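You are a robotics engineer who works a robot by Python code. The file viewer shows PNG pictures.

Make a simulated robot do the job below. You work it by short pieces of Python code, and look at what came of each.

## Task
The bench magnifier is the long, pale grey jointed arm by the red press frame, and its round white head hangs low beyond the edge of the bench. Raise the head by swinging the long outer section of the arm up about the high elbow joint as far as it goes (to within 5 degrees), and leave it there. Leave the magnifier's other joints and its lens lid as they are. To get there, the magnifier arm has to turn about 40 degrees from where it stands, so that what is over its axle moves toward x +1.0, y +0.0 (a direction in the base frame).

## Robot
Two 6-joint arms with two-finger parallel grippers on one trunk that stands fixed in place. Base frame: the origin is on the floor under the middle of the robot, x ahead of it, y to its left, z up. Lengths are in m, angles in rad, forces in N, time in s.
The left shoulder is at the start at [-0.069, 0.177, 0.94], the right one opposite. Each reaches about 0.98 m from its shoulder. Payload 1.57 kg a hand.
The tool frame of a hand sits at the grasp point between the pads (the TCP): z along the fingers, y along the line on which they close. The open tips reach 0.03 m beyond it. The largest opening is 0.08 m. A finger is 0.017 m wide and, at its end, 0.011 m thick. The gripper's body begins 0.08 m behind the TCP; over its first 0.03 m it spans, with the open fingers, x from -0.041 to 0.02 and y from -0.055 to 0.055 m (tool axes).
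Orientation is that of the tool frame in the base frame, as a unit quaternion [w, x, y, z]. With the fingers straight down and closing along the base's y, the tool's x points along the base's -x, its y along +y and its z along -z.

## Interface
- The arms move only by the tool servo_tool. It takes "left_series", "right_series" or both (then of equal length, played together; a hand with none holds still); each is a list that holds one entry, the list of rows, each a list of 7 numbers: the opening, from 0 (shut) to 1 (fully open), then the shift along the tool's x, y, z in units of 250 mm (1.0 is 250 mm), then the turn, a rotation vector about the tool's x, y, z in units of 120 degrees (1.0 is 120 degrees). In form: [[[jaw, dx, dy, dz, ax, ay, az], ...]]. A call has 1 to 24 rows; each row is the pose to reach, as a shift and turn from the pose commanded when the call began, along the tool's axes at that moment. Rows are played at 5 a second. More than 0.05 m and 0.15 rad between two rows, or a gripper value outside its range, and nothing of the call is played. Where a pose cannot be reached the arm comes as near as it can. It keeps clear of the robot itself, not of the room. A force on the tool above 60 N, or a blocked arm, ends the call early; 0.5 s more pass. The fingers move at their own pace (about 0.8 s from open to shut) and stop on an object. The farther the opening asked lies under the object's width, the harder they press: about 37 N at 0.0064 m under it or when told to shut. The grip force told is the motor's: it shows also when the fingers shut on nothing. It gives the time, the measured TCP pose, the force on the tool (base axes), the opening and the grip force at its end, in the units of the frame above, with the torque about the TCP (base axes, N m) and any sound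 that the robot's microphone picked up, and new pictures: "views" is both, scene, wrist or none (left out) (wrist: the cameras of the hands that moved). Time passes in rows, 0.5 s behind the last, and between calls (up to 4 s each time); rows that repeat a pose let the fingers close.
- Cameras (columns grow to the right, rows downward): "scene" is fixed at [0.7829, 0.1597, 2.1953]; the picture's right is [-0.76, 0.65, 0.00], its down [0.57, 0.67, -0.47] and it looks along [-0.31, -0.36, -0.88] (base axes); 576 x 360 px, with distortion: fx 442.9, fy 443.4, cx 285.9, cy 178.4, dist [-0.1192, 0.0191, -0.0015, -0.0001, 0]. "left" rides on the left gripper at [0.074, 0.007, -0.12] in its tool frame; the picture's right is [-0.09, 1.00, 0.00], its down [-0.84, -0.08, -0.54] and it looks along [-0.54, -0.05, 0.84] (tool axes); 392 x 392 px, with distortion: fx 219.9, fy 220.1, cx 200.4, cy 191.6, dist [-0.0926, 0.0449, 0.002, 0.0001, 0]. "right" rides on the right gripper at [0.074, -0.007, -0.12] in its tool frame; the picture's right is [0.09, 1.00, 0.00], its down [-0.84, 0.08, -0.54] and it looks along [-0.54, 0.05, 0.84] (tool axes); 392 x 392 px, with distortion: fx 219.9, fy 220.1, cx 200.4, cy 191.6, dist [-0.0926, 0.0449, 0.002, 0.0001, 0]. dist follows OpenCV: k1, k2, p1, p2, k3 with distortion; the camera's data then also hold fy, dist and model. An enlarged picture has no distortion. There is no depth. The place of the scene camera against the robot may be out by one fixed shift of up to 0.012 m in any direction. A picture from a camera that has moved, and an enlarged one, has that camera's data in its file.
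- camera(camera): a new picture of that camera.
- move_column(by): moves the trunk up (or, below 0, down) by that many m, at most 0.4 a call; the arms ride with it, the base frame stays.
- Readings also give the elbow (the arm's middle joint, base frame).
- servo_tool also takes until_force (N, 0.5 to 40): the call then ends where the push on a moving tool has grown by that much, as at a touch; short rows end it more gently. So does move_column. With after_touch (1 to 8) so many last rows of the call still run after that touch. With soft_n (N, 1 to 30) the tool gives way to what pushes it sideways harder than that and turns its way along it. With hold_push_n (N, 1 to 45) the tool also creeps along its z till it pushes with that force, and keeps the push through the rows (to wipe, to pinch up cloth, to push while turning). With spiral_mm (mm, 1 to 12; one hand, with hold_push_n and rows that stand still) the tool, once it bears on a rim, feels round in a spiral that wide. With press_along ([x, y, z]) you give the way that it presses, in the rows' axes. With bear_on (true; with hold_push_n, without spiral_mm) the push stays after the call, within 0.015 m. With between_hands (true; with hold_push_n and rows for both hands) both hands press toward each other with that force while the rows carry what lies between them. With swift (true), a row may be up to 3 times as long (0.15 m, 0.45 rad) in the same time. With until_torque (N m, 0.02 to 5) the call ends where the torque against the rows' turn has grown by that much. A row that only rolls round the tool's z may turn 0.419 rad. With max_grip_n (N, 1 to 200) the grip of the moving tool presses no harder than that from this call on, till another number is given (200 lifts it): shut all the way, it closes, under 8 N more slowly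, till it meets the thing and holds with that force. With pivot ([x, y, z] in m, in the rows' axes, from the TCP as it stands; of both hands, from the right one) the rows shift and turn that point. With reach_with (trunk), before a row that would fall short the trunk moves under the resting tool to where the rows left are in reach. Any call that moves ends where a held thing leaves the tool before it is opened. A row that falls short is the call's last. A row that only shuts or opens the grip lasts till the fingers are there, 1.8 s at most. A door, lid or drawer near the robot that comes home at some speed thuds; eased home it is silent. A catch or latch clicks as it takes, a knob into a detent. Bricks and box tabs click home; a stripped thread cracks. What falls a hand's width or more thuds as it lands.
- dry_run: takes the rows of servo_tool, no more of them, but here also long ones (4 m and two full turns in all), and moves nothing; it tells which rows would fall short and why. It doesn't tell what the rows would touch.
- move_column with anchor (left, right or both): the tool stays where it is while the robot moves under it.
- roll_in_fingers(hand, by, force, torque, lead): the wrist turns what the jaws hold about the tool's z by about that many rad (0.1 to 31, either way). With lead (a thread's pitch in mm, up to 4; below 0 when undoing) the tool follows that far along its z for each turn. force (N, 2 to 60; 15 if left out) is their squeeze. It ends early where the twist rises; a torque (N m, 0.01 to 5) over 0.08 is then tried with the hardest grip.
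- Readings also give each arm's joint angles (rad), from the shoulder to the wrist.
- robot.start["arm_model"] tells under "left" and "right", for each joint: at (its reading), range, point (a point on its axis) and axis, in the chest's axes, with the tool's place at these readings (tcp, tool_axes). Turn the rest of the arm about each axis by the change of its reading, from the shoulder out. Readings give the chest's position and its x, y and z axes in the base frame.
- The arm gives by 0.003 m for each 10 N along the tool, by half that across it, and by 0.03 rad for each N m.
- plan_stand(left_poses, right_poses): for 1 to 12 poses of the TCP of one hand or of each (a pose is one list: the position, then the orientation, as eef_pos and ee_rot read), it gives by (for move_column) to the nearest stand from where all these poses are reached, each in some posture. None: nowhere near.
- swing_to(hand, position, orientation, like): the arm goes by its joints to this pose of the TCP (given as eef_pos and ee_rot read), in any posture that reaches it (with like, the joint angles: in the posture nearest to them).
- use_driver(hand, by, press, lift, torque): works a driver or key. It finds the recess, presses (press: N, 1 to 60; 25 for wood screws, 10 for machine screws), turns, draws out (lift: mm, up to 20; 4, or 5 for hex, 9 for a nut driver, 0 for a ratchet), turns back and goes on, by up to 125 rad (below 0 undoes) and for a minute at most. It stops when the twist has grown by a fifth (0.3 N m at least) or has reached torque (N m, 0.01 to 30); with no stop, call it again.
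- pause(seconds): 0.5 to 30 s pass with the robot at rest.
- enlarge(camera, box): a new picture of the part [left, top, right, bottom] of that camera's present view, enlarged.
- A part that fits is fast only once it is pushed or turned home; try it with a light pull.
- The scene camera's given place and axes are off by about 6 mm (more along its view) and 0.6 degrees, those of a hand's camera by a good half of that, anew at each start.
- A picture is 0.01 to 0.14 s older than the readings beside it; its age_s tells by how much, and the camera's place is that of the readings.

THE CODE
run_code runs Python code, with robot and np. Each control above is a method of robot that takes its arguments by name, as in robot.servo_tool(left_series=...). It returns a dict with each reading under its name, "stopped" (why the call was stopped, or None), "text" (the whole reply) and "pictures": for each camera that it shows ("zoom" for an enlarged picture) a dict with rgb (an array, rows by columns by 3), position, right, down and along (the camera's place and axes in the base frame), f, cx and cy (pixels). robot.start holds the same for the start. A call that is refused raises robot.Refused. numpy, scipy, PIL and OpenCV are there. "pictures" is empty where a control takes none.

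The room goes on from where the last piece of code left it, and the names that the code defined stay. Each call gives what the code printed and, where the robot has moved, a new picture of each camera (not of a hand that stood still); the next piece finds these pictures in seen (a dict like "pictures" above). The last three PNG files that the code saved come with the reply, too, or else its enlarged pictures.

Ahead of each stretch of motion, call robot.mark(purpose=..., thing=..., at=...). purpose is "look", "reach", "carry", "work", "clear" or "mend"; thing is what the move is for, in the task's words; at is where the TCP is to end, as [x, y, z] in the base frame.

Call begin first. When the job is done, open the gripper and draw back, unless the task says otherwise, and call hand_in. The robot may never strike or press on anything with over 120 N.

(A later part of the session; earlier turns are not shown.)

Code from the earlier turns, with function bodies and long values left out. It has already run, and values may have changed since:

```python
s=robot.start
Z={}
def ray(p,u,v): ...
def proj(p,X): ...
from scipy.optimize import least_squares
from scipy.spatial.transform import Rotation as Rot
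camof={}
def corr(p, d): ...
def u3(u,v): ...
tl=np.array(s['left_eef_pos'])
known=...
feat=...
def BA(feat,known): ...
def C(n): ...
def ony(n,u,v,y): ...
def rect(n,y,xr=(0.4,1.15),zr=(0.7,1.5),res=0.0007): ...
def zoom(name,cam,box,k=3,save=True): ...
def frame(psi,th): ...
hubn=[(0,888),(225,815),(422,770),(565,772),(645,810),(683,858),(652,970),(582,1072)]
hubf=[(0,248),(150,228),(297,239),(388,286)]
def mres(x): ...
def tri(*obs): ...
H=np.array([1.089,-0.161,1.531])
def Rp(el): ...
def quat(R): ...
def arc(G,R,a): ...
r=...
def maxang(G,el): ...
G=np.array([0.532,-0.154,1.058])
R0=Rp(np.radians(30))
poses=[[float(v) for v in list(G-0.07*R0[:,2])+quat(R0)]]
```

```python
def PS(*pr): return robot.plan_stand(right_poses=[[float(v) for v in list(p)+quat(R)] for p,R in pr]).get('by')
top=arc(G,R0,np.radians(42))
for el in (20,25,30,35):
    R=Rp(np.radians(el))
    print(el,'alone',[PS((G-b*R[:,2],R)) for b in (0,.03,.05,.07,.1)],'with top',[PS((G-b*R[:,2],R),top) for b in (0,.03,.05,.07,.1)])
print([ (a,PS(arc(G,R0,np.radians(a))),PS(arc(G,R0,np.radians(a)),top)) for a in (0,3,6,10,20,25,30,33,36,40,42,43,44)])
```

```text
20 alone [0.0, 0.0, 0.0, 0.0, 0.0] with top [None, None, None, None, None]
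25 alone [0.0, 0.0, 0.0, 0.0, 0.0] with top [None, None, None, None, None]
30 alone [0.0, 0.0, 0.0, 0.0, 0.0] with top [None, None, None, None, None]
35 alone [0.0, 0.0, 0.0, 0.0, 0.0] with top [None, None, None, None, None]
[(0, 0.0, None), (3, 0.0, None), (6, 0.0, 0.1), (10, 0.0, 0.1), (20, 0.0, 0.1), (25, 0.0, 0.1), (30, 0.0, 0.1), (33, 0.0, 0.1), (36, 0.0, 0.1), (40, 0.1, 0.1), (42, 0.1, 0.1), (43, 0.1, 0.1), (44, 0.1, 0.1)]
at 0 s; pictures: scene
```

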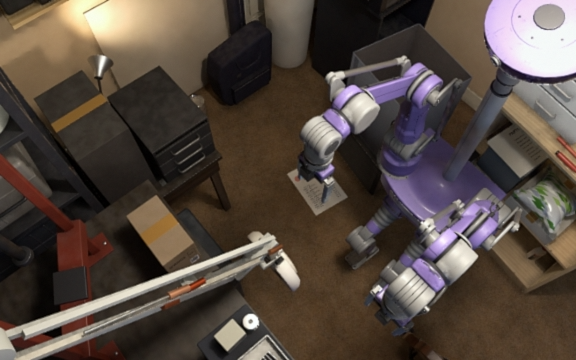

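```python
def Rq(q): return Rot.from_quat([q[1],q[2],q[3],q[0]]).as_matrix()
cmd=(np.array(s['right_eef_pos']),Rq(s['right_ee_rot']))
def mkrows(poses,jaw,base=None):
    p0,Rb=base or cmd
    jaws=np.broadcast_to(jaw,(len(poses),))
    return [[float(j)]+[float(v) for v in Rb.T@(p-p0)/.25]+[float(v) for v in Rot.from_matrix(Rb.T@R).as_rotvec()/np.radians(120)] for (p,R),j in zip(poses,jaws)]
def ease(n,k=3):
    v=np.minimum(np.minimum(np.arange(1,n+1),np.arange(n,0,-1)),k).astype(float);return np.cumsum(v)/v.sum()
def line(a,b,n,k=3):
    w=Rot.from_matrix(a[1].T@b[1]).as_rotvec()
    return [(a[0]+t*(b[0]-a[0]),a[1]@Rot.from_rotvec(t*w).as_matrix()) for t in ease(n,k)]
pre=(G-0.06*R0[:,2],R0)
mid=(np.array([0.44,-0.161,1.08]),Rp(np.radians(-10)))
path=line(cmd,mid,8,1)+line(mid,pre,5,1)+[(G,R0)]+[arc(G,R0,np.radians(a)) for a in (5,10,15,20,25,30,33,36,40)]
print(robot.dry_run(right_series=[mkrows(path,1)])['text'])
```

```text
right hand would fall short: row 9, 10, 11, 12, 13, 14, 15, 16, 17, 23 (row 9: the arm can't take that pose from this posture; short by 0.013 m and 0.157 rad; the last pose is in reach with the trunk moved by 0.05 m; with reach_with the robot looks for a place from which the rows are in reach)
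at 0 s; pictures: scene
```

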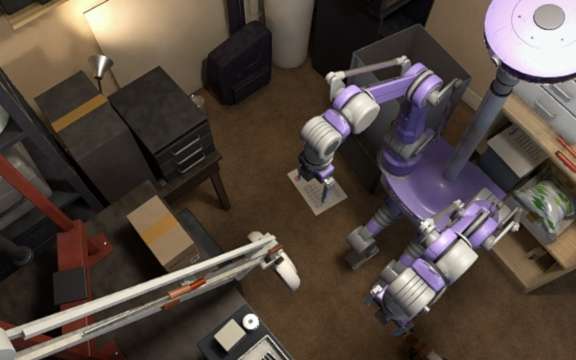

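```python
y0=-0.1762
for elm in (-5,0,5):
    mid=(np.array([0.445,y0,1.07]),Rp(np.radians(elm)))
    path=line(cmd,mid,8,1)+line(mid,pre,5,1)+[(G,R0)]+[arc(G,R0,np.radians(a)) for a in (5,10,15,20,25,30,33,36,40)]
    print(elm,robot.dry_run(right_series=[mkrows(path,1)])['text'])
def ik(p,R,chest=None,axes=None):
    cp=np.array(chest if chest is not None else s['chest position']);A=np.array(axes if axes is not None else s['chest axes'])
    pc=A@(p-cp);Rc=A@R
    w=pc-0.22*Rc[:,2]-[0.03,-0.1766,0]
    q1=np.arctan2(w[1],w[0]);r=np.hypot(w[0],w[1])-.1;z=w[2];d=np.hypot(r,z);a=np.arctan2(r,z)
    l1,l2=.3432,.3168
    q2=a-np.arccos(np.clip((l1*l1+d*d-l2*l2)/(2*l1*d),-1,1));q4=a+np.arccos(np.clip((l2*l2+d*d-l1*l1)/(2*l2*d),-1,1))
    t=Rot.from_rotvec([0,0,-q1]).as_matrix()@Rc[:,2]
    return np.array([q1,q2,q4,q4-q2,np.arctan2(-t[1],t[2]),-np.arccos(t[0]),d])
for p,R in path: print(p,ik(p,R))
```

```text
-5 right hand would fall short: row 23 (row 23: joint 3 at its end (1 is at the shoulder); short by 0.046 m and 0.07 rad; the last pose is in reach with the trunk moved by 0.05 m; with reach_with the robot looks for a place from which the rows are in reach)
0 right hand would fall short: row 23 (row 23: joint 3 at its end (1 is at the shoulder); short by 0.046 m and 0.07 rad; the last pose is in reach with the trunk moved by 0.05 m; with reach_with the robot looks for a place from which the rows are in reach)
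5 right hand would fall short: row 23 (row 23: joint 3 at its end (1 is at the shoulder); short by 0.046 m and 0.07 rad; the last pose is in reach with the trunk moved by 0.05 m; with reach_with the robot looks for a place from which the rows are in reach)
[ 0.388  -0.1766  1.1669] [-0.0019 -0.1217  1.0206  1.1423 -3.1408 -1.1865  0.5554]
[ 0.3961 -0.1766  1.153 ] [-0.0019 -0.2512  1.1117  1.3629 -3.1403 -0.9797  0.5129]
[ 0.4042 -0.1765  1.1392] [-0.0019 -0.3651  1.213   1.5781 -3.1397 -0.7729  0.4654]
[ 0.4124 -0.1764  1.1254] [-0.0018 -0.4562  1.3298  1.7861 -3.1388 -0.5662  0.4144]
[ 0.4206 -0.1764  1.1115] [-0.0016 -0.5135  1.4699  1.9834 -3.1374 -0.3594  0.3619]
[ 0.4287 -0.1763  1.0977] [-0.0013 -0.5197  1.6441  2.1638 -3.133  -0.1525  0.3109]
[ 0.4369 -0.1763  1.0838] [-0.001  -0.4508  1.8648  2.3155 -0.0191 -0.0536  0.266 ]
[ 0.445  -0.1762  1.07  ] [-0.0007 -0.2852  2.1345  2.4197 -0.0028 -0.2607  0.2344]
[ 0.452  -0.1718  1.0616] [ 0.0149 -0.1676  2.2692  2.4368  0.0409 -0.3483  0.2291]
[ 0.459  -0.1673  1.0532] [ 0.0288 -0.0392  2.3974  2.4366  0.0619 -0.4362  0.2292]
[ 0.466  -0.1629  1.0448] [ 0.0412  0.0928  2.5114  2.4186  0.0714 -0.5241  0.2347]
[ 0.473  -0.1584  1.0364] [ 0.0521  0.2215  2.6051  2.3836  0.0744 -0.6118  0.2454]
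[ 0.48  -0.154  1.028] [ 0.0616  0.3425  2.6758  2.3332  0.0733 -0.6994  0.2607]
[ 0.532 -0.154  1.058] [ 0.0546  0.3139  2.4684  2.1545  0.065  -0.6989  0.3135]
[ 0.4929 -0.154   1.1083] [ 0.0639  0.0126  2.2802  2.2676  0.0911 -0.6128  0.2804]
[ 0.4583 -0.154   1.1619] [ 0.0756 -0.2898  1.9905  2.2803  0.1304 -0.5275  0.2766]
[ 0.4286 -0.154   1.2183] [ 0.0905 -0.5246  1.6651  2.1897  0.1919 -0.444   0.3033]
[ 0.4038 -0.154   1.277 ] [ 0.1092 -0.6513  1.3622  2.0135  0.2918 -0.3641  0.3535]
[ 0.3843 -0.154   1.3377] [ 0.1324 -0.676   1.0935  1.7695  0.4593 -0.2917  0.4186]
[ 0.3701 -0.154   1.3999] [ 0.1599 -0.6164  0.843   1.4594  0.7374 -0.2354  0.4923]
[ 0.3642 -0.154   1.4377] [ 0.1779 -0.5424  0.6893  1.2318  0.9679 -0.2148  0.539 ]
[ 0.3604 -0.154   1.4757] [ 0.1959 -0.433   0.5186  0.9515  1.2303 -0.2074  0.5868]
[ 0.3583 -0.154   1.5267] [ 0.2176 -0.148   0.1665  0.3145  1.5753 -0.2175  0.6519]
at 0 s; pictures: scene
```

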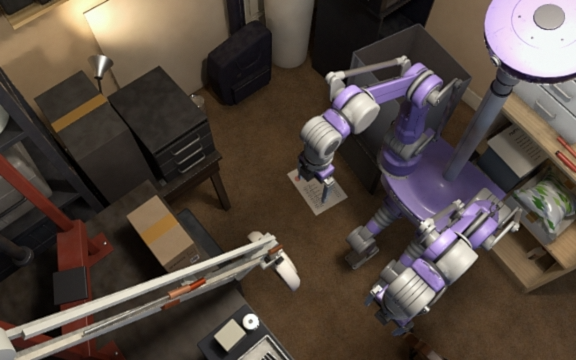

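```python
def go(poses,jaw,**kw):
    global cmd,last
    r=robot.servo_tool(right_series=[mkrows(poses,jaw)],**kw)
    last=r
    meas=(np.array(r['right_eef_pos']),Rq(r['right_ee_rot']))
    cmd=poses[-1] if r['stopped'] is None else meas
    print('\n'.join(l for l in r['text'].split('\n') if not l.startswith('left_')))
    print('stopped',r['stopped'],'err',meas[0]-poses[-1][0],Rot.from_matrix(meas[1]@poses[-1][1].T).as_rotvec())
    return r
robot.mark(purpose='reach',thing='outer section of the magnifier arm',at=[float(v) for v in G])
mid=(np.array([0.445,y0,1.07]),Rp(np.radians(-4)))
r=go(line(cmd,mid,14),1,views='wrist')
Z['m_r']=r['pictures']['right'];camof['m_r']='right'
u,v=proj(C('m_r'),H)[0];print(u,v)
zoom('m_hub','right',[int(u-33),int(v-40),int(u+33),int(v+26)])
u,v=proj(C('m_r'),G)[0];print(u,v)
zoom('m_blk','right',[int(u-55),int(v-55),int(u+55),int(v+55)])
```

```text
time_s: 3.3
right_eef_pos: [0.443, -0.1763, 1.0703]
right_ee_rot: [0.68, -0.001, 0.733, -0.001]
right_contact_force: [-0.6, -0.5, -0.8]
right_moment: [0.03, 0.01, -0.04]
right_width: 0.0803
right_grip_force: 0.0
right_joint angles: [0.002, -0.382, 0.0, 1.972, -0.023, -0.098, 0.019]
right_elbow: [-0.1411, -0.1749, 1.2754]
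right joints allow a turn about the tool's z of: [3.142, -3.142]
trunk travel left (down, up): [-0.224, 0.104]
chest position: [-0.0986, 0.0006, 0.9452]
chest axes: [[0.985, 0.0, -0.1726], [0.0, 1.0, 0.0], [0.1726, 0.0, 0.985]]
stopped None err [-0.002  -0.0001  0.0003] [-0.0028  0.0052  0.0001]
191.9044536094737 212.96974489365448
221.3297306329594 135.03549672086078
at 3 s; pictures: scene, right, m_hub.png, m_blk.png
```

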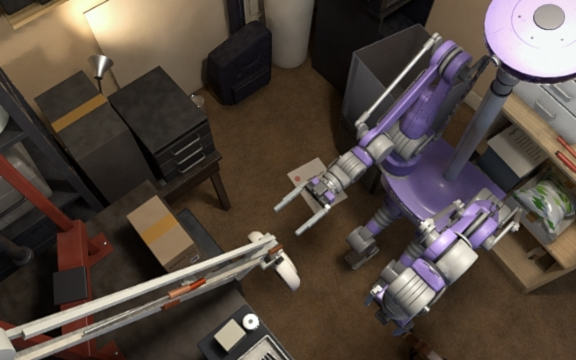

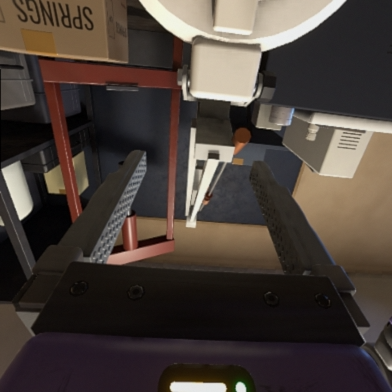

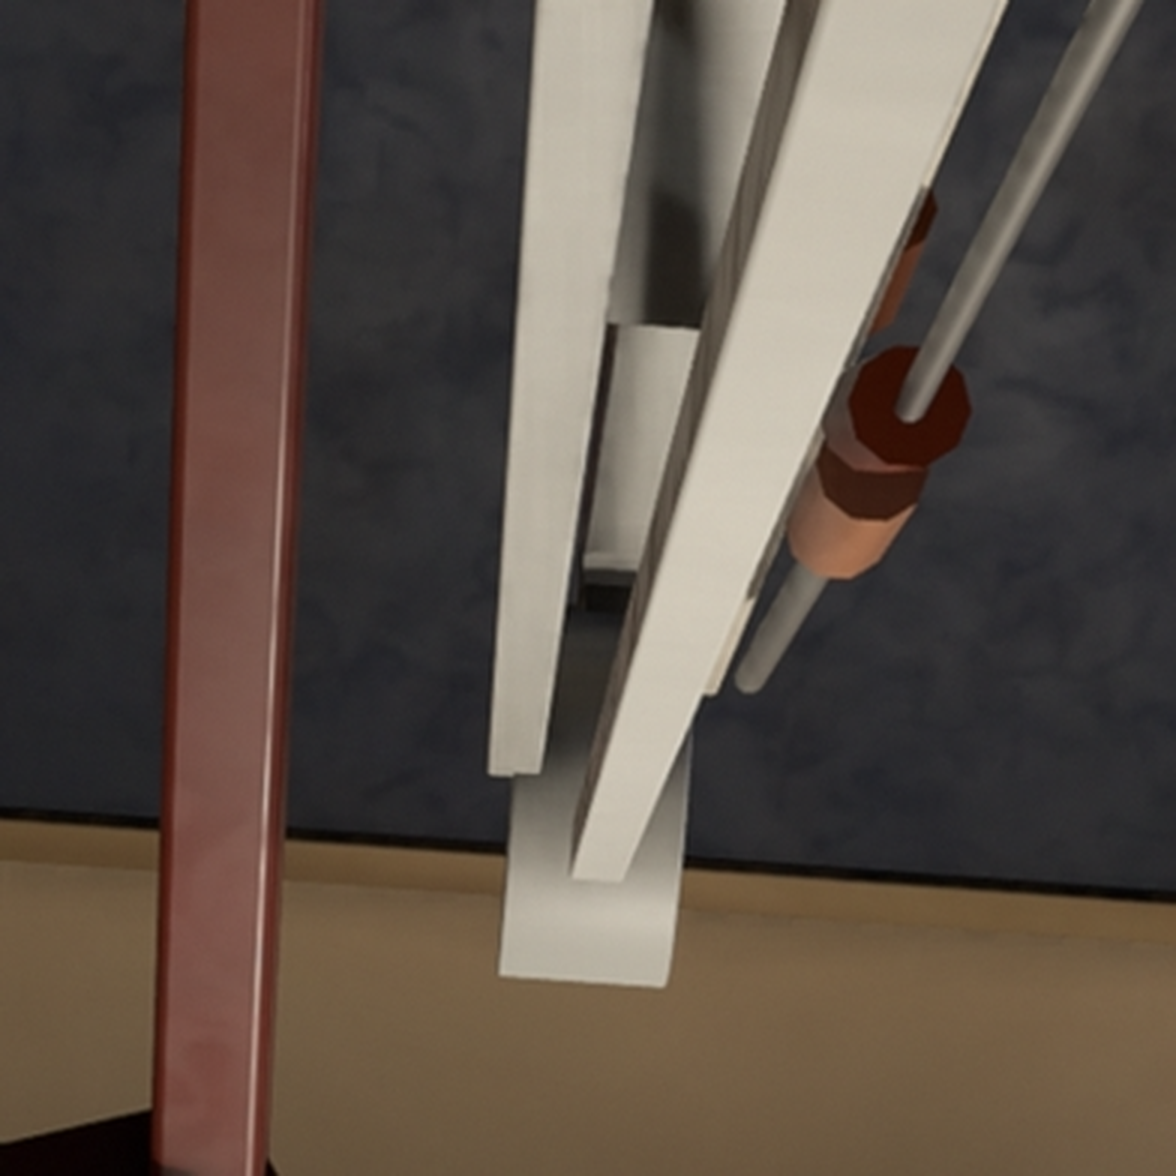

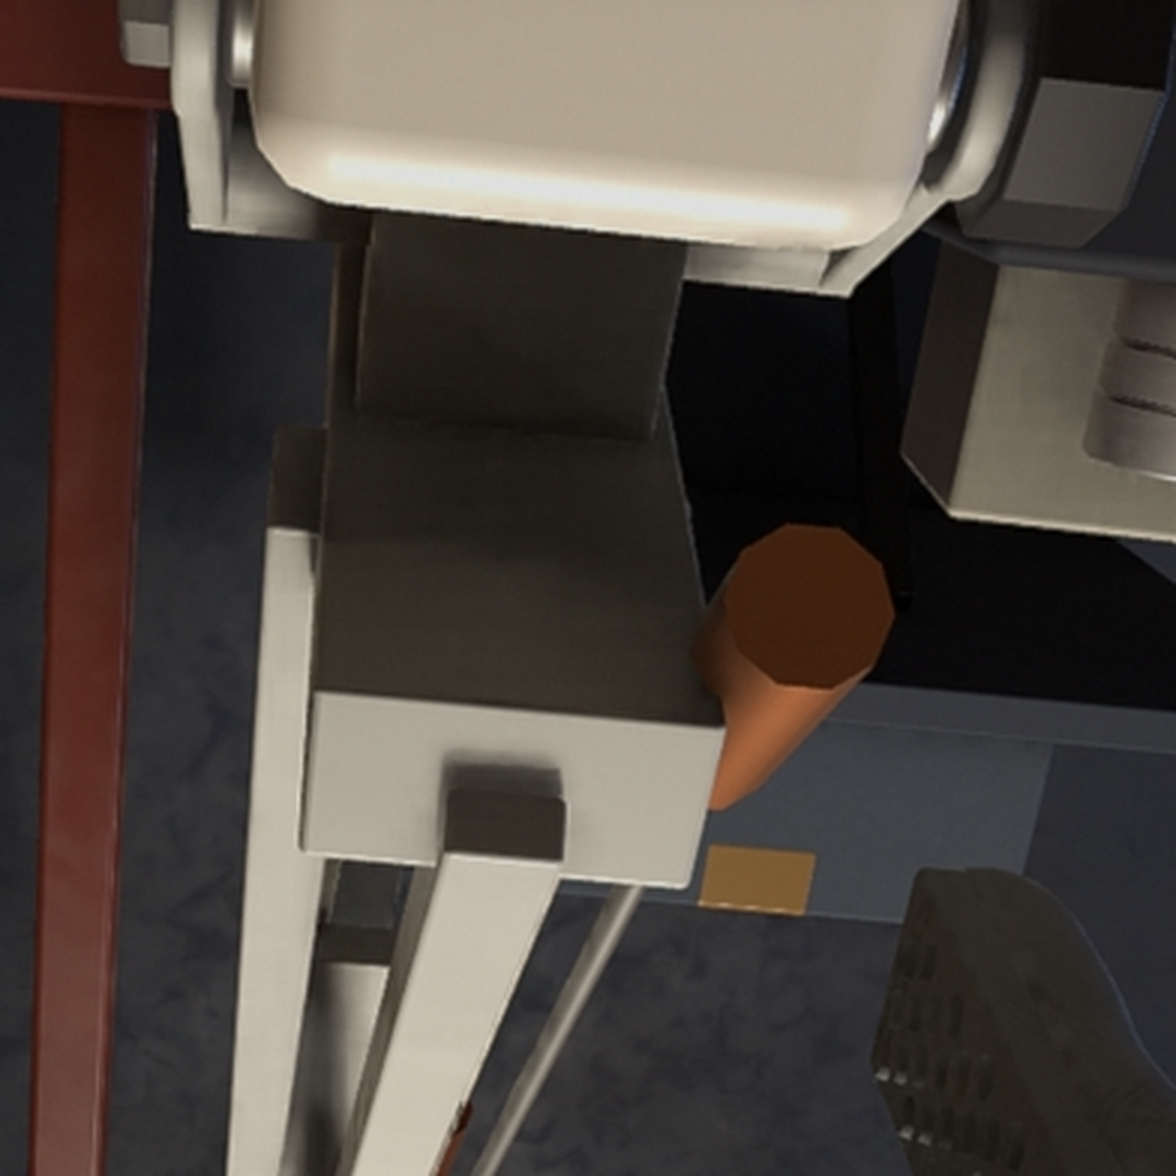

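```python
feat['bar_a'].append(('m_blk',u3(443,852)));feat['bar_b'].append(('m_blk',u3(562,860)))
feat['blk_a'].append(('m_blk',u3(302,853)));feat['blk_b'].append(('m_blk',u3(688,888)))
feat['blk_c']=[('z10',u3(351,437)),('m_blk',u3(315,692))]
feat['blk_d']=[('z10',u3(797,468)),('m_blk',u3(725,726))]
feat['cu']=[('z10',u3(848,355)),('m_blk',u3(809,605))]
feat['far_a']=[('hub0',u3(884,256)),('m_hub',u3(572,877))]
feat['far_b']=[('hub0',u3(961,405)),('m_hub',u3(624,881))]
feat['sideL']=[('z10',u3(258,768)),('m_blk',u3(268,528))]
feat['rodend']=[('z3',369,235) and ('z3',(369,235)),('m_hub',u3(748,682))]
feat['redcu']=[('z1',u3(150,838)),('m_hub',u3(909,406))]
D,P=BA(feat,known)
a=(P['bar_a']+P['bar_b'])/2;b=(P['far_a']+P['far_b'])/2;d=b-a
print('yaw',np.degrees(np.arctan2(d[1],d[0])),'slope',np.degrees(np.arctan2(d[2],np.hypot(d[0],d[1]))),np.linalg.norm(d))
zoom('zf3','scene',[265,170,345,240])
zoom('m_head','right',[130,0,350,110])
```

```text
[[ 0.0027 -0.0005 -0.002  -0.0119  0.0128 -0.0003]
 [-0.0001  0.0002  0.0003 -0.0015  0.0041 -0.004 ]
 [ 0.0023 -0.0006  0.0013  0.0017  0.0034 -0.0015]]
[ 0.3 -0.1 -0.2 -1.2  1.3 -0.  -0.   0.1  0.1 -0.3  0.8 -0.8  0.8 -0.2
  0.3  0.3  0.7 -0.3 -0.1  0.5 -0.9 -0.2  0.7  0.7  0.  -0.3  0.8  1.
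 -1.   0.5 -0.3 -0.3 -0.1 -0.   0.3 -0.  -0.2  0.   0.2  0.2  0.2  0.
 -0.4 -0.   0.1  0.   0.4  0.1 -0.5 -0.1 -0.9 -0.7  0.8 -0.2  0.3 -0.1
  0.  -0.8  0.5  0.2  0.3  0.2 -0.3  0.1  0.3  0.  -0.3 -0.   0.2 -0.
 -0.2 -0.   0.3 -0.  -0.2 -0.   0.   0.  -0.   0.   0.   0.1 -0.1  0.
  0.2  0.  -0.2 -0.  -0.1 -0.2  0.2 -0.1 -0.2 -0.3  0.4 -0.1]
knob [ 0.5443 -0.1114  1.011 ]
bar_a [ 0.5261 -0.1658  1.081 ]
bar_b [ 0.5262 -0.1544  1.0807]
blk_a [ 0.533  -0.1795  1.0849]
blk_b [ 0.5325 -0.1399  1.0845]
blk_lowfar [ 0.6716 -0.1396  1.0483]
sidebar [ 0.5954 -0.1349  1.0673]
blk_c [ 0.5276 -0.1796  1.0669]
blk_d [ 0.5279 -0.1404  1.0665]
cu [ 0.5256 -0.1353  1.0538]
far_a [ 1.0196 -0.1644  1.5238]
far_b [ 1.0198 -0.1528  1.5239]
sideL [ 0.5749 -0.1856  1.0627]
rodend [ 0.9668 -0.1343  1.4337]
redcu [ 0.7455 -0.1344  1.2444]
yaw 0.17691083584468295 slope 41.910694059933775 0.6631733732793784
at 3 s; pictures: zf3.png, m_head.png
```

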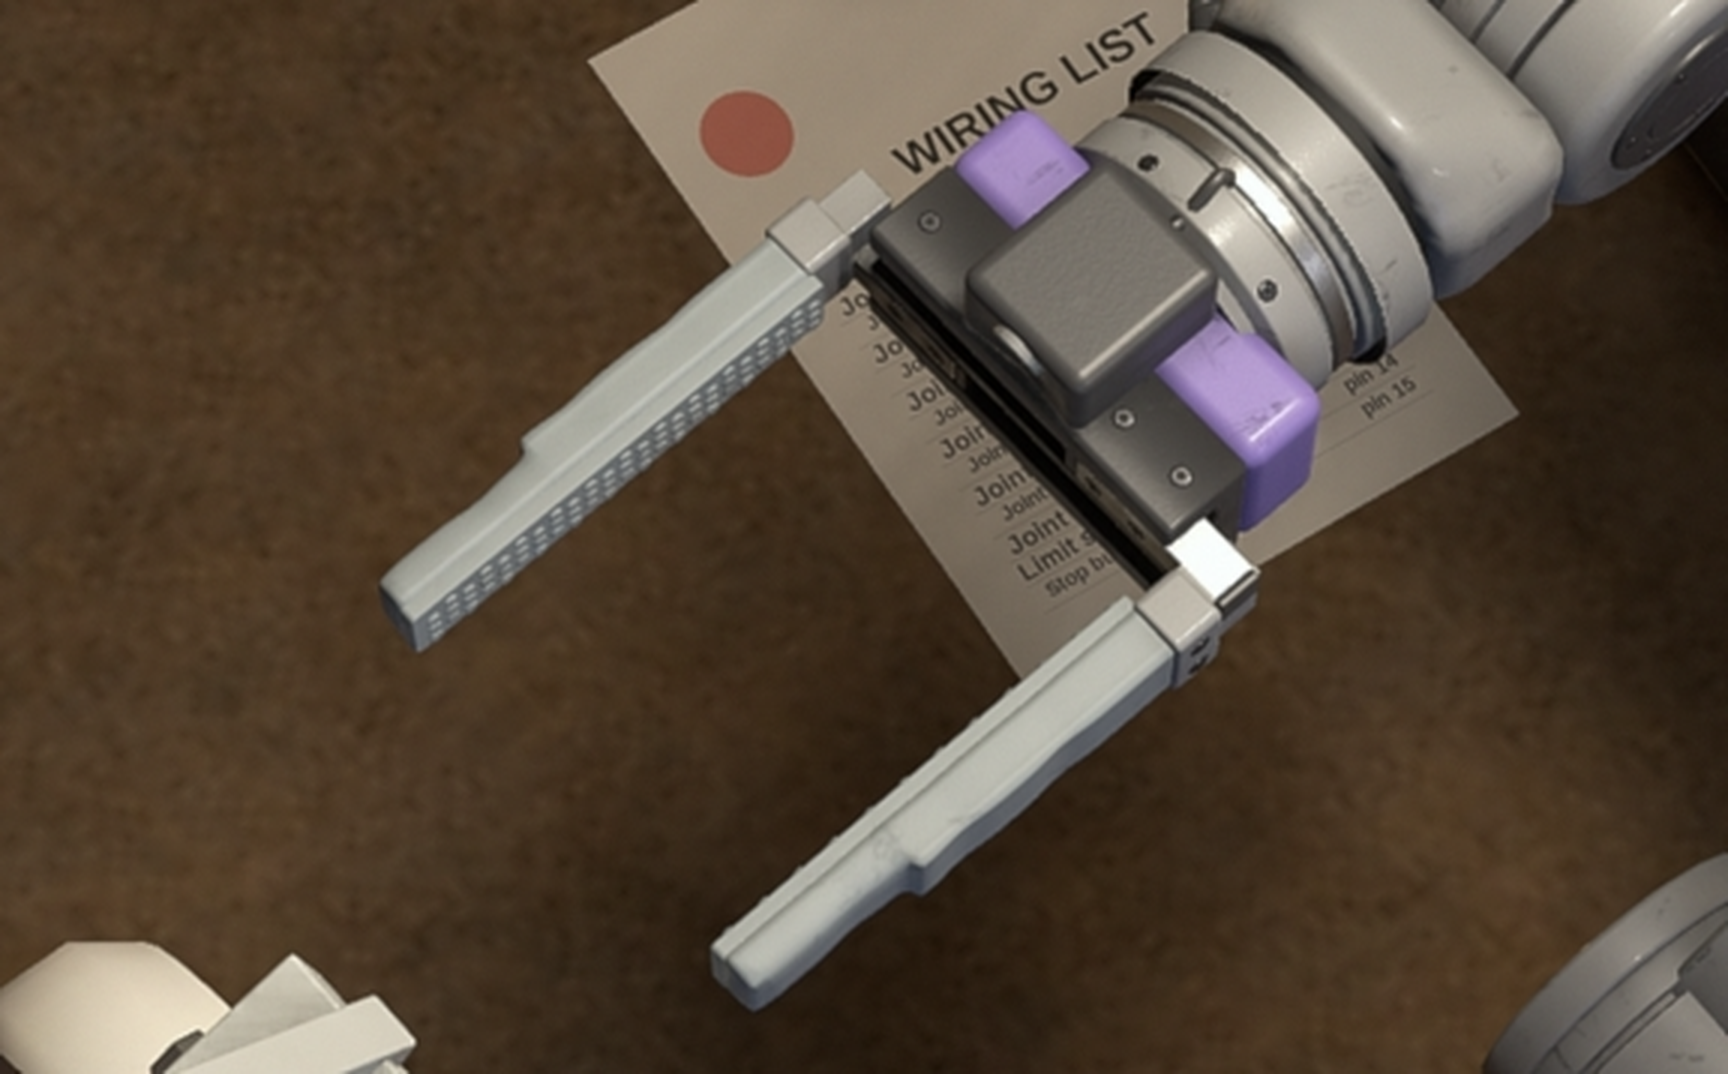

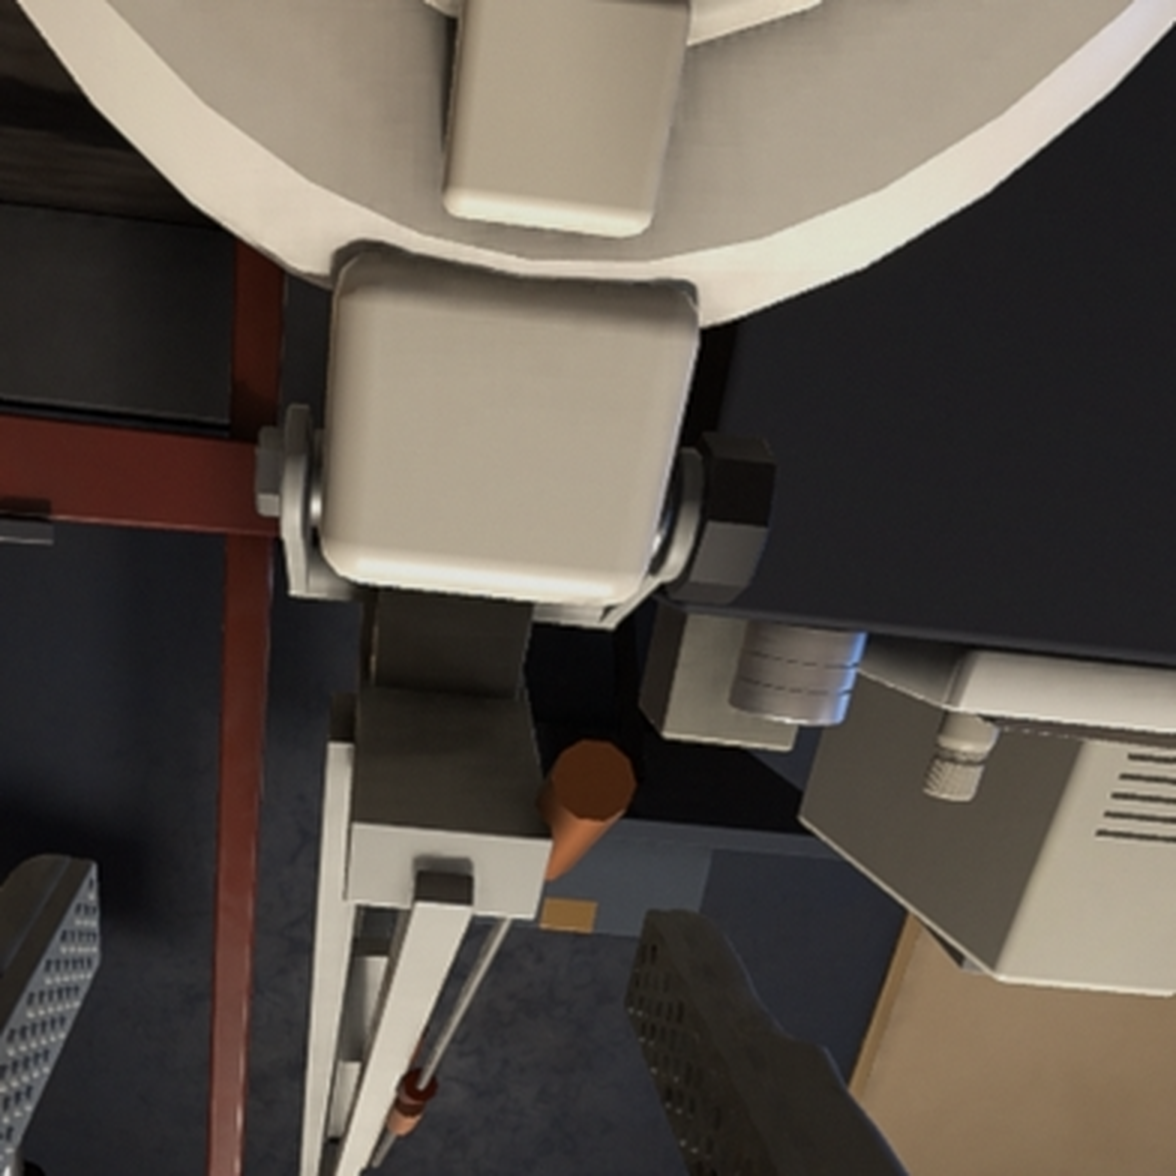

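```python
pm,Rm=np.array(last['right_eef_pos']),Rq(last['right_ee_rot'])
for sx in(-1,1):
  for sy in(-1,1): print(sx,sy,proj(C('zf3'),pm+Rm@[sx*.0085,sy*.04,.03])[0]*3+1, (proj(C('m_head'),pm+Rm@[sx*.0085,sy*.04,.03])[0]*3+1))
print('tip -y low',Rm.T@(tri(('zf3',*u3(418,654)),('m_head',*u3(95,863)))[0]-pm))
print('tip +y up',Rm.T@(tri(('zf3',*u3(712,945)),('m_head',*u3(626,1000)))[0]-pm))
def hres(x):
    r=[]
    for sg,l in((1,hubn),(-1,hubf)):
        for uv in l:
            X=ony('hub0',*u3(*uv),x[4]+sg*x[3]);r.append(np.hypot(X[0]-x[0],X[2]-x[1])-x[2])
    for sg,uv in((-1,(499,975)),(1,(666,988))):
        o_,d=ray(C('m_hub'),*u3(*uv));d2=d[[0,2]];t=(x[:2]-o_[[0,2]])@d2/(d2@d2);X=o_+t*d
        r+= [np.hypot(X[0]-x[0],X[2]-x[1])-x[2], (X[1]-x[4]-sg*x[3])*2]
    return np.array(r)*1000
oh=least_squares(hres,[1.085,1.54,.044,.02,-.1585],x_scale=.01);print(oh.x,np.round(oh.fun,1))
print('hinge blk',tri(('m_head',*u3(652,222)),('z4',220,170)))
print('neck top',tri(('m_blk',*u3(590,185)),('z10',*u3(545,180))))
```

```text
-1 -1 [418.4033 621.1702] [ 99.2732 965.3768]
-1 1 [712.556  939.4996] [ 618.9752 1009.3583]
1 -1 [424.3636 654.0198] [ 94.8525 860.1602]
1 1 [714.8903 969.0235] [643.7855 909.4772]
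tip -y low [ 0.0075 -0.0403  0.0311]
tip +y up [-0.007   0.0406  0.0305]
[ 1.0823  1.5457  0.0436  0.0198 -0.1584] [ 0.1 -0.3  0.1 -0.  -0.2  0.3 -0.  -0.2 -0.3 -0.1  0.1  0.4  0.  -0.2
  0.2 -0. ]
hinge blk (array([ 0.5139, -0.1457,  0.9722]), [0.0009, 0.0009])
neck top (array([ 0.5341, -0.1608,  1.0215]), [0.0015, 0.0015])
at 3 s; pictures: none, as the robot has not moved
```

```python
H=np.array([1.0823,-0.1585,1.5457])
G=np.array([0.535,-0.1535,1.0595]);pre=(G-0.04*R0[:,2],R0)
# one curve that ends along the fingers' direction
a0=cmd;c1=G-0.075*R0[:,2]
ts=ease(9,2);w=Rot.from_matrix(a0[1].T@R0).as_rotvec()
path=[((1-t)**2*a0[0]+2*t*(1-t)*c1+t*t*pre[0],a0[1]@Rot.from_rotvec(np.sin(t*np.pi/2)*w).as_matrix()) for t in ts]
print(robot.dry_run(right_series=[mkrows(path+[(G,R0)],1)])['text'])
robot.mark(purpose='reach',thing='outer section of the magnifier arm',at=[float(v) for v in G])
r=go(path,1)
if r['stopped'] is None and np.linalg.norm(np.array(r['right_eef_pos'])-pre[0])<0.004 and np.linalg.norm(r['right_contact_force'])<3:
    r=go(line(cmd,(G,R0),8,1),1,until_force=5,views='wrist')
zoom('g_s','scene',[235,205,330,275])
zoom('g_r','right',[110,70,310,270])
zoom('g_l','left',[0,60,130,190])
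```

```text
every row is in reach
time_s: 5.6
right_eef_pos: [0.5003, -0.1543, 1.041]
right_ee_rot: [0.866, -0.001, 0.501, 0.002]
right_contact_force: [-0.6, 0.1, -0.2]
right_moment: [0.03, 0.0, 0.01]
right_width: 0.0803
right_grip_force: 0.0
right_joint angles: [-0.059, 0.321, 0.0, 2.587, 0.07, -0.698, -0.091]
right_elbow: [0.0947, -0.1713, 1.2404]
right joints allow a turn about the tool's z of: [2.967, -2.793]
trunk travel left (down, up): [-0.224, 0.104]
chest position: [-0.0985, 0.0006, 0.9452]
chest axes: [[0.985, 0.0, -0.1727], [0.0, 1.0, 0.0], [0.1727, 0.0, 0.985]]
stopped None err [-0.0001 -0.0008  0.0015] [0.0003 0.0018 0.0045]
time_s: 7.6
right_eef_pos: [0.5356, -0.1528, 1.0588]
right_ee_rot: [0.866, -0.001, 0.501, 0.002]
right_contact_force: [0.6, -0.6, 0.1]
right_moment: [0.04, -0.01, 0.01]
right_width: 0.0803
right_grip_force: 0.1
right_joint angles: [-0.058, 0.314, 0.0, 2.457, 0.068, -0.696, -0.087]
right_elbow: [0.0915, -0.1695, 1.2428]
right joints allow a turn about the tool's z of: [2.967, -2.793]
trunk travel left (down, up): [-0.224, 0.104]
chest position: [-0.0985, 0.0006, 0.9452]
chest axes: [[0.985, 0.0, -0.1727], [0.0, 1.0, 0.0], [0.1727, 0.0, 0.985]]
stopped None err [ 0.0006  0.0007 -0.0007] [0.0003 0.0018 0.0045]
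at 8 s; pictures: scene, right, g_s.png, g_r.png, g_l.png
```

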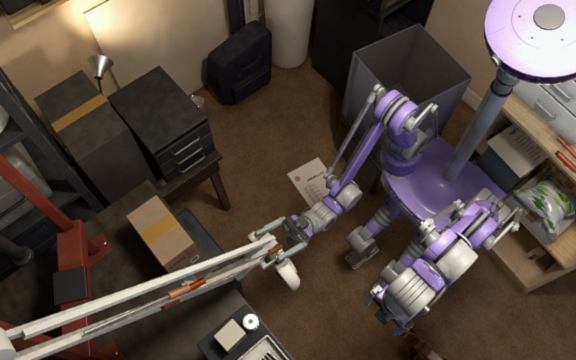

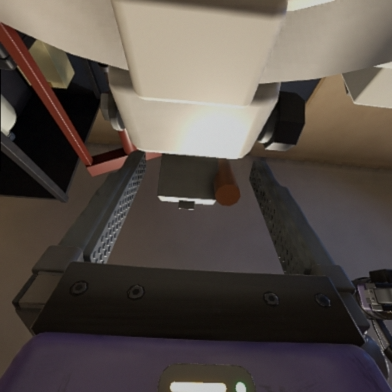

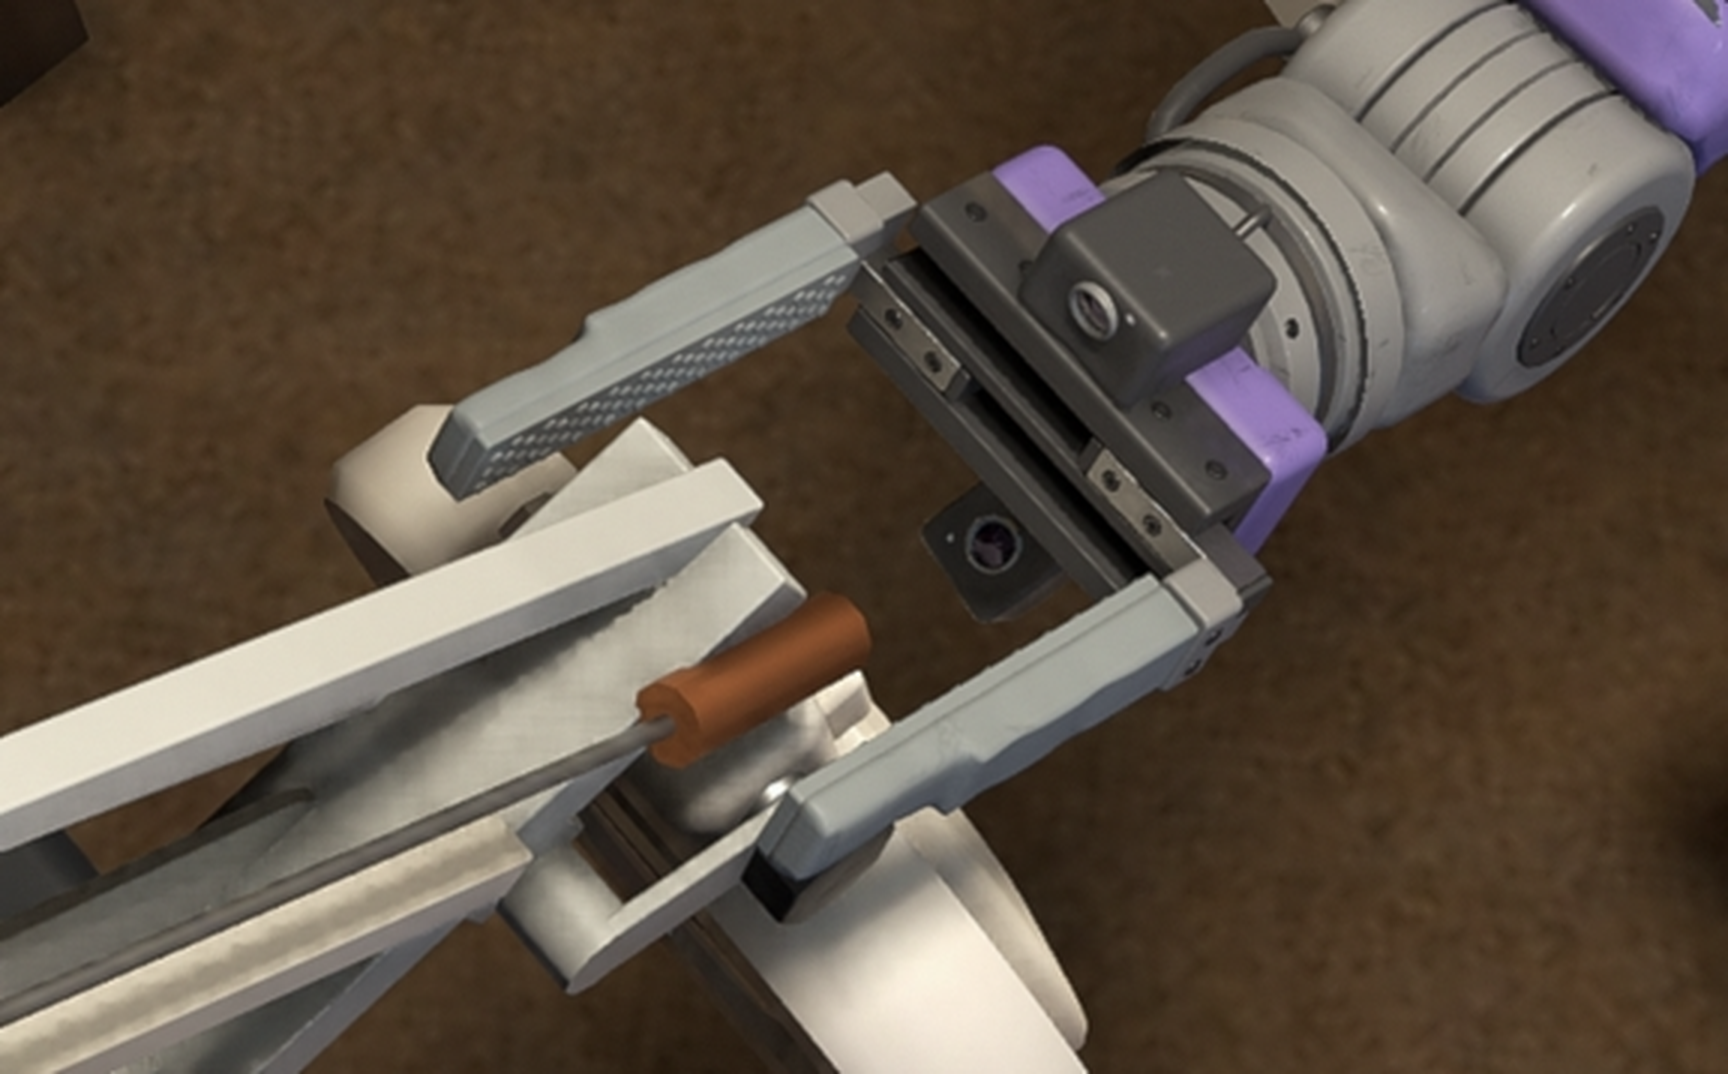

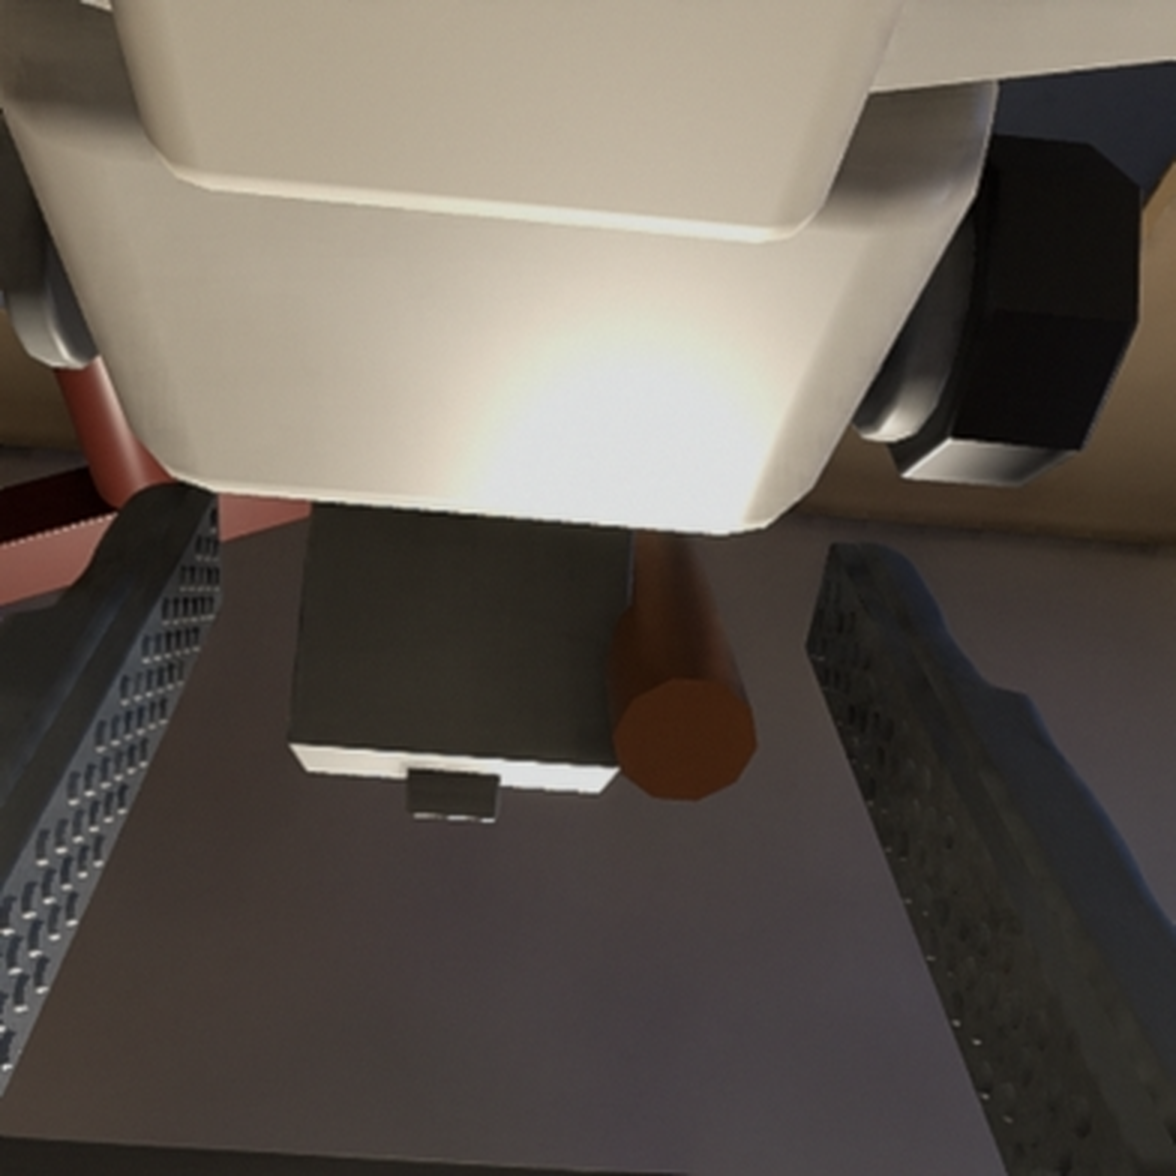

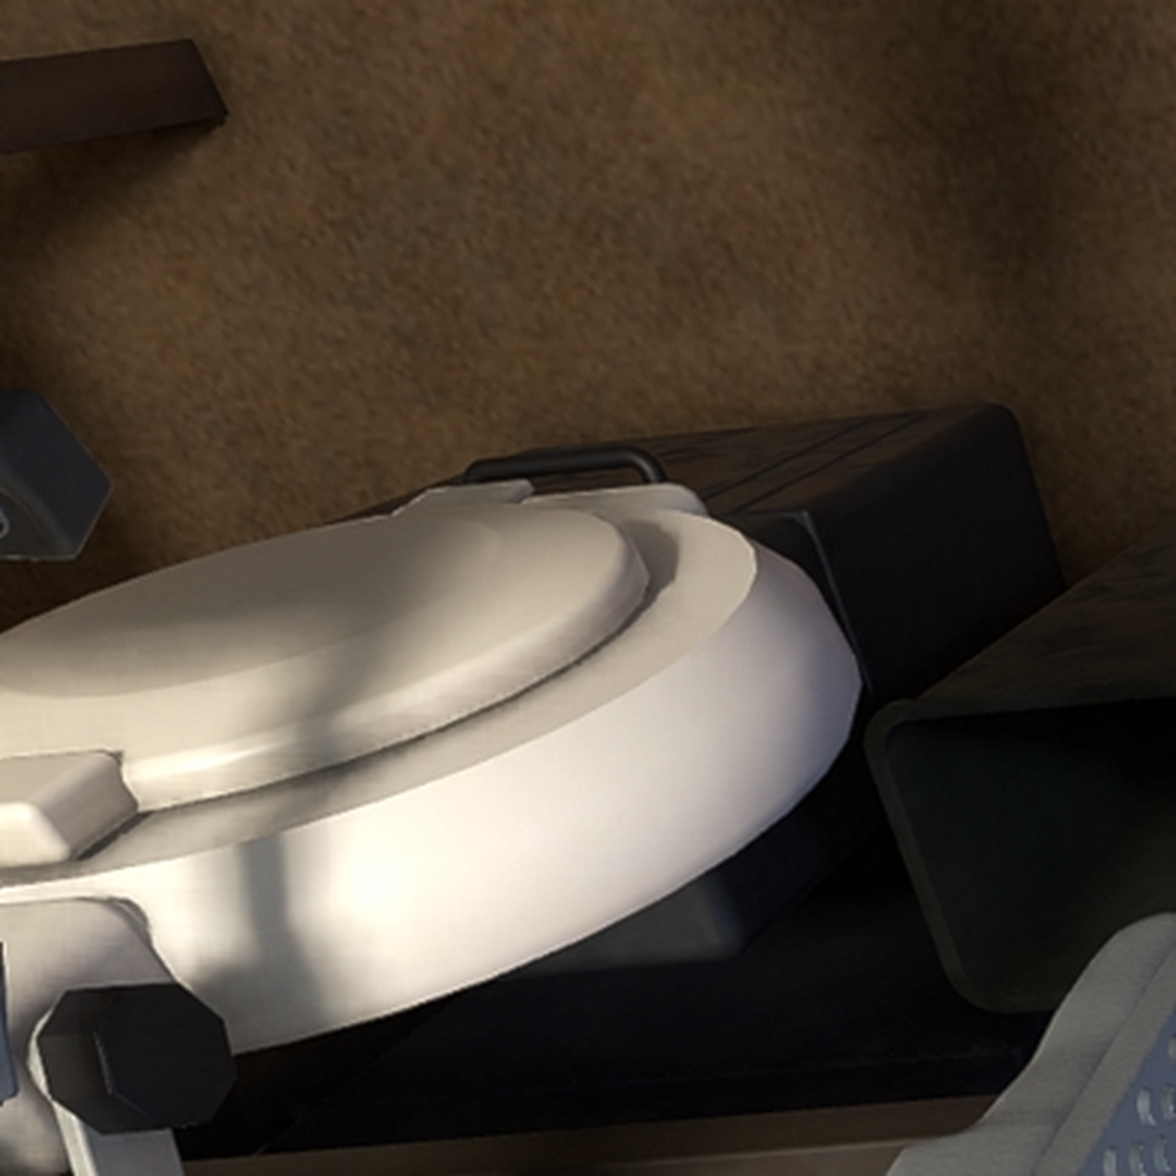

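```python
JAW=0.55
r=go([cmd],JAW,views='wrist')
zoom('c_r','right',[110,70,310,270],k=2)
zoom('c_hub','scene',[0,320,40,360],k=2)
```

```text
time_s: 8.3
right_eef_pos: [0.5357, -0.153, 1.0588]
right_ee_rot: [0.866, -0.001, 0.501, 0.002]
right_contact_force: [-0.3, -1.4, 1.1]
right_mean force: [-0.11, -0.3, 0.29]
right_moment: [-0.02, -0.01, 0.0]
right_width: 0.0527
right_grip_force: 32.7
right_joint angles: [-0.058, 0.314, 0.0, 2.457, 0.068, -0.696, -0.087]
right_elbow: [0.0915, -0.1695, 1.2428]
right joints allow a turn about the tool's z of: [2.967, -2.793]
trunk travel left (down, up): [-0.224, 0.104]
chest position: [-0.0985, 0.0006, 0.9452]
chest axes: [[0.985, 0.0, -0.1727], [0.0, 1.0, 0.0], [0.1727, 0.0, 0.985]]
stopped None err [ 0.0007  0.0005 -0.0007] [0.0003 0.0018 0.0045]
at 8 s; pictures: scene, right, c_r.png, c_hub.png
```

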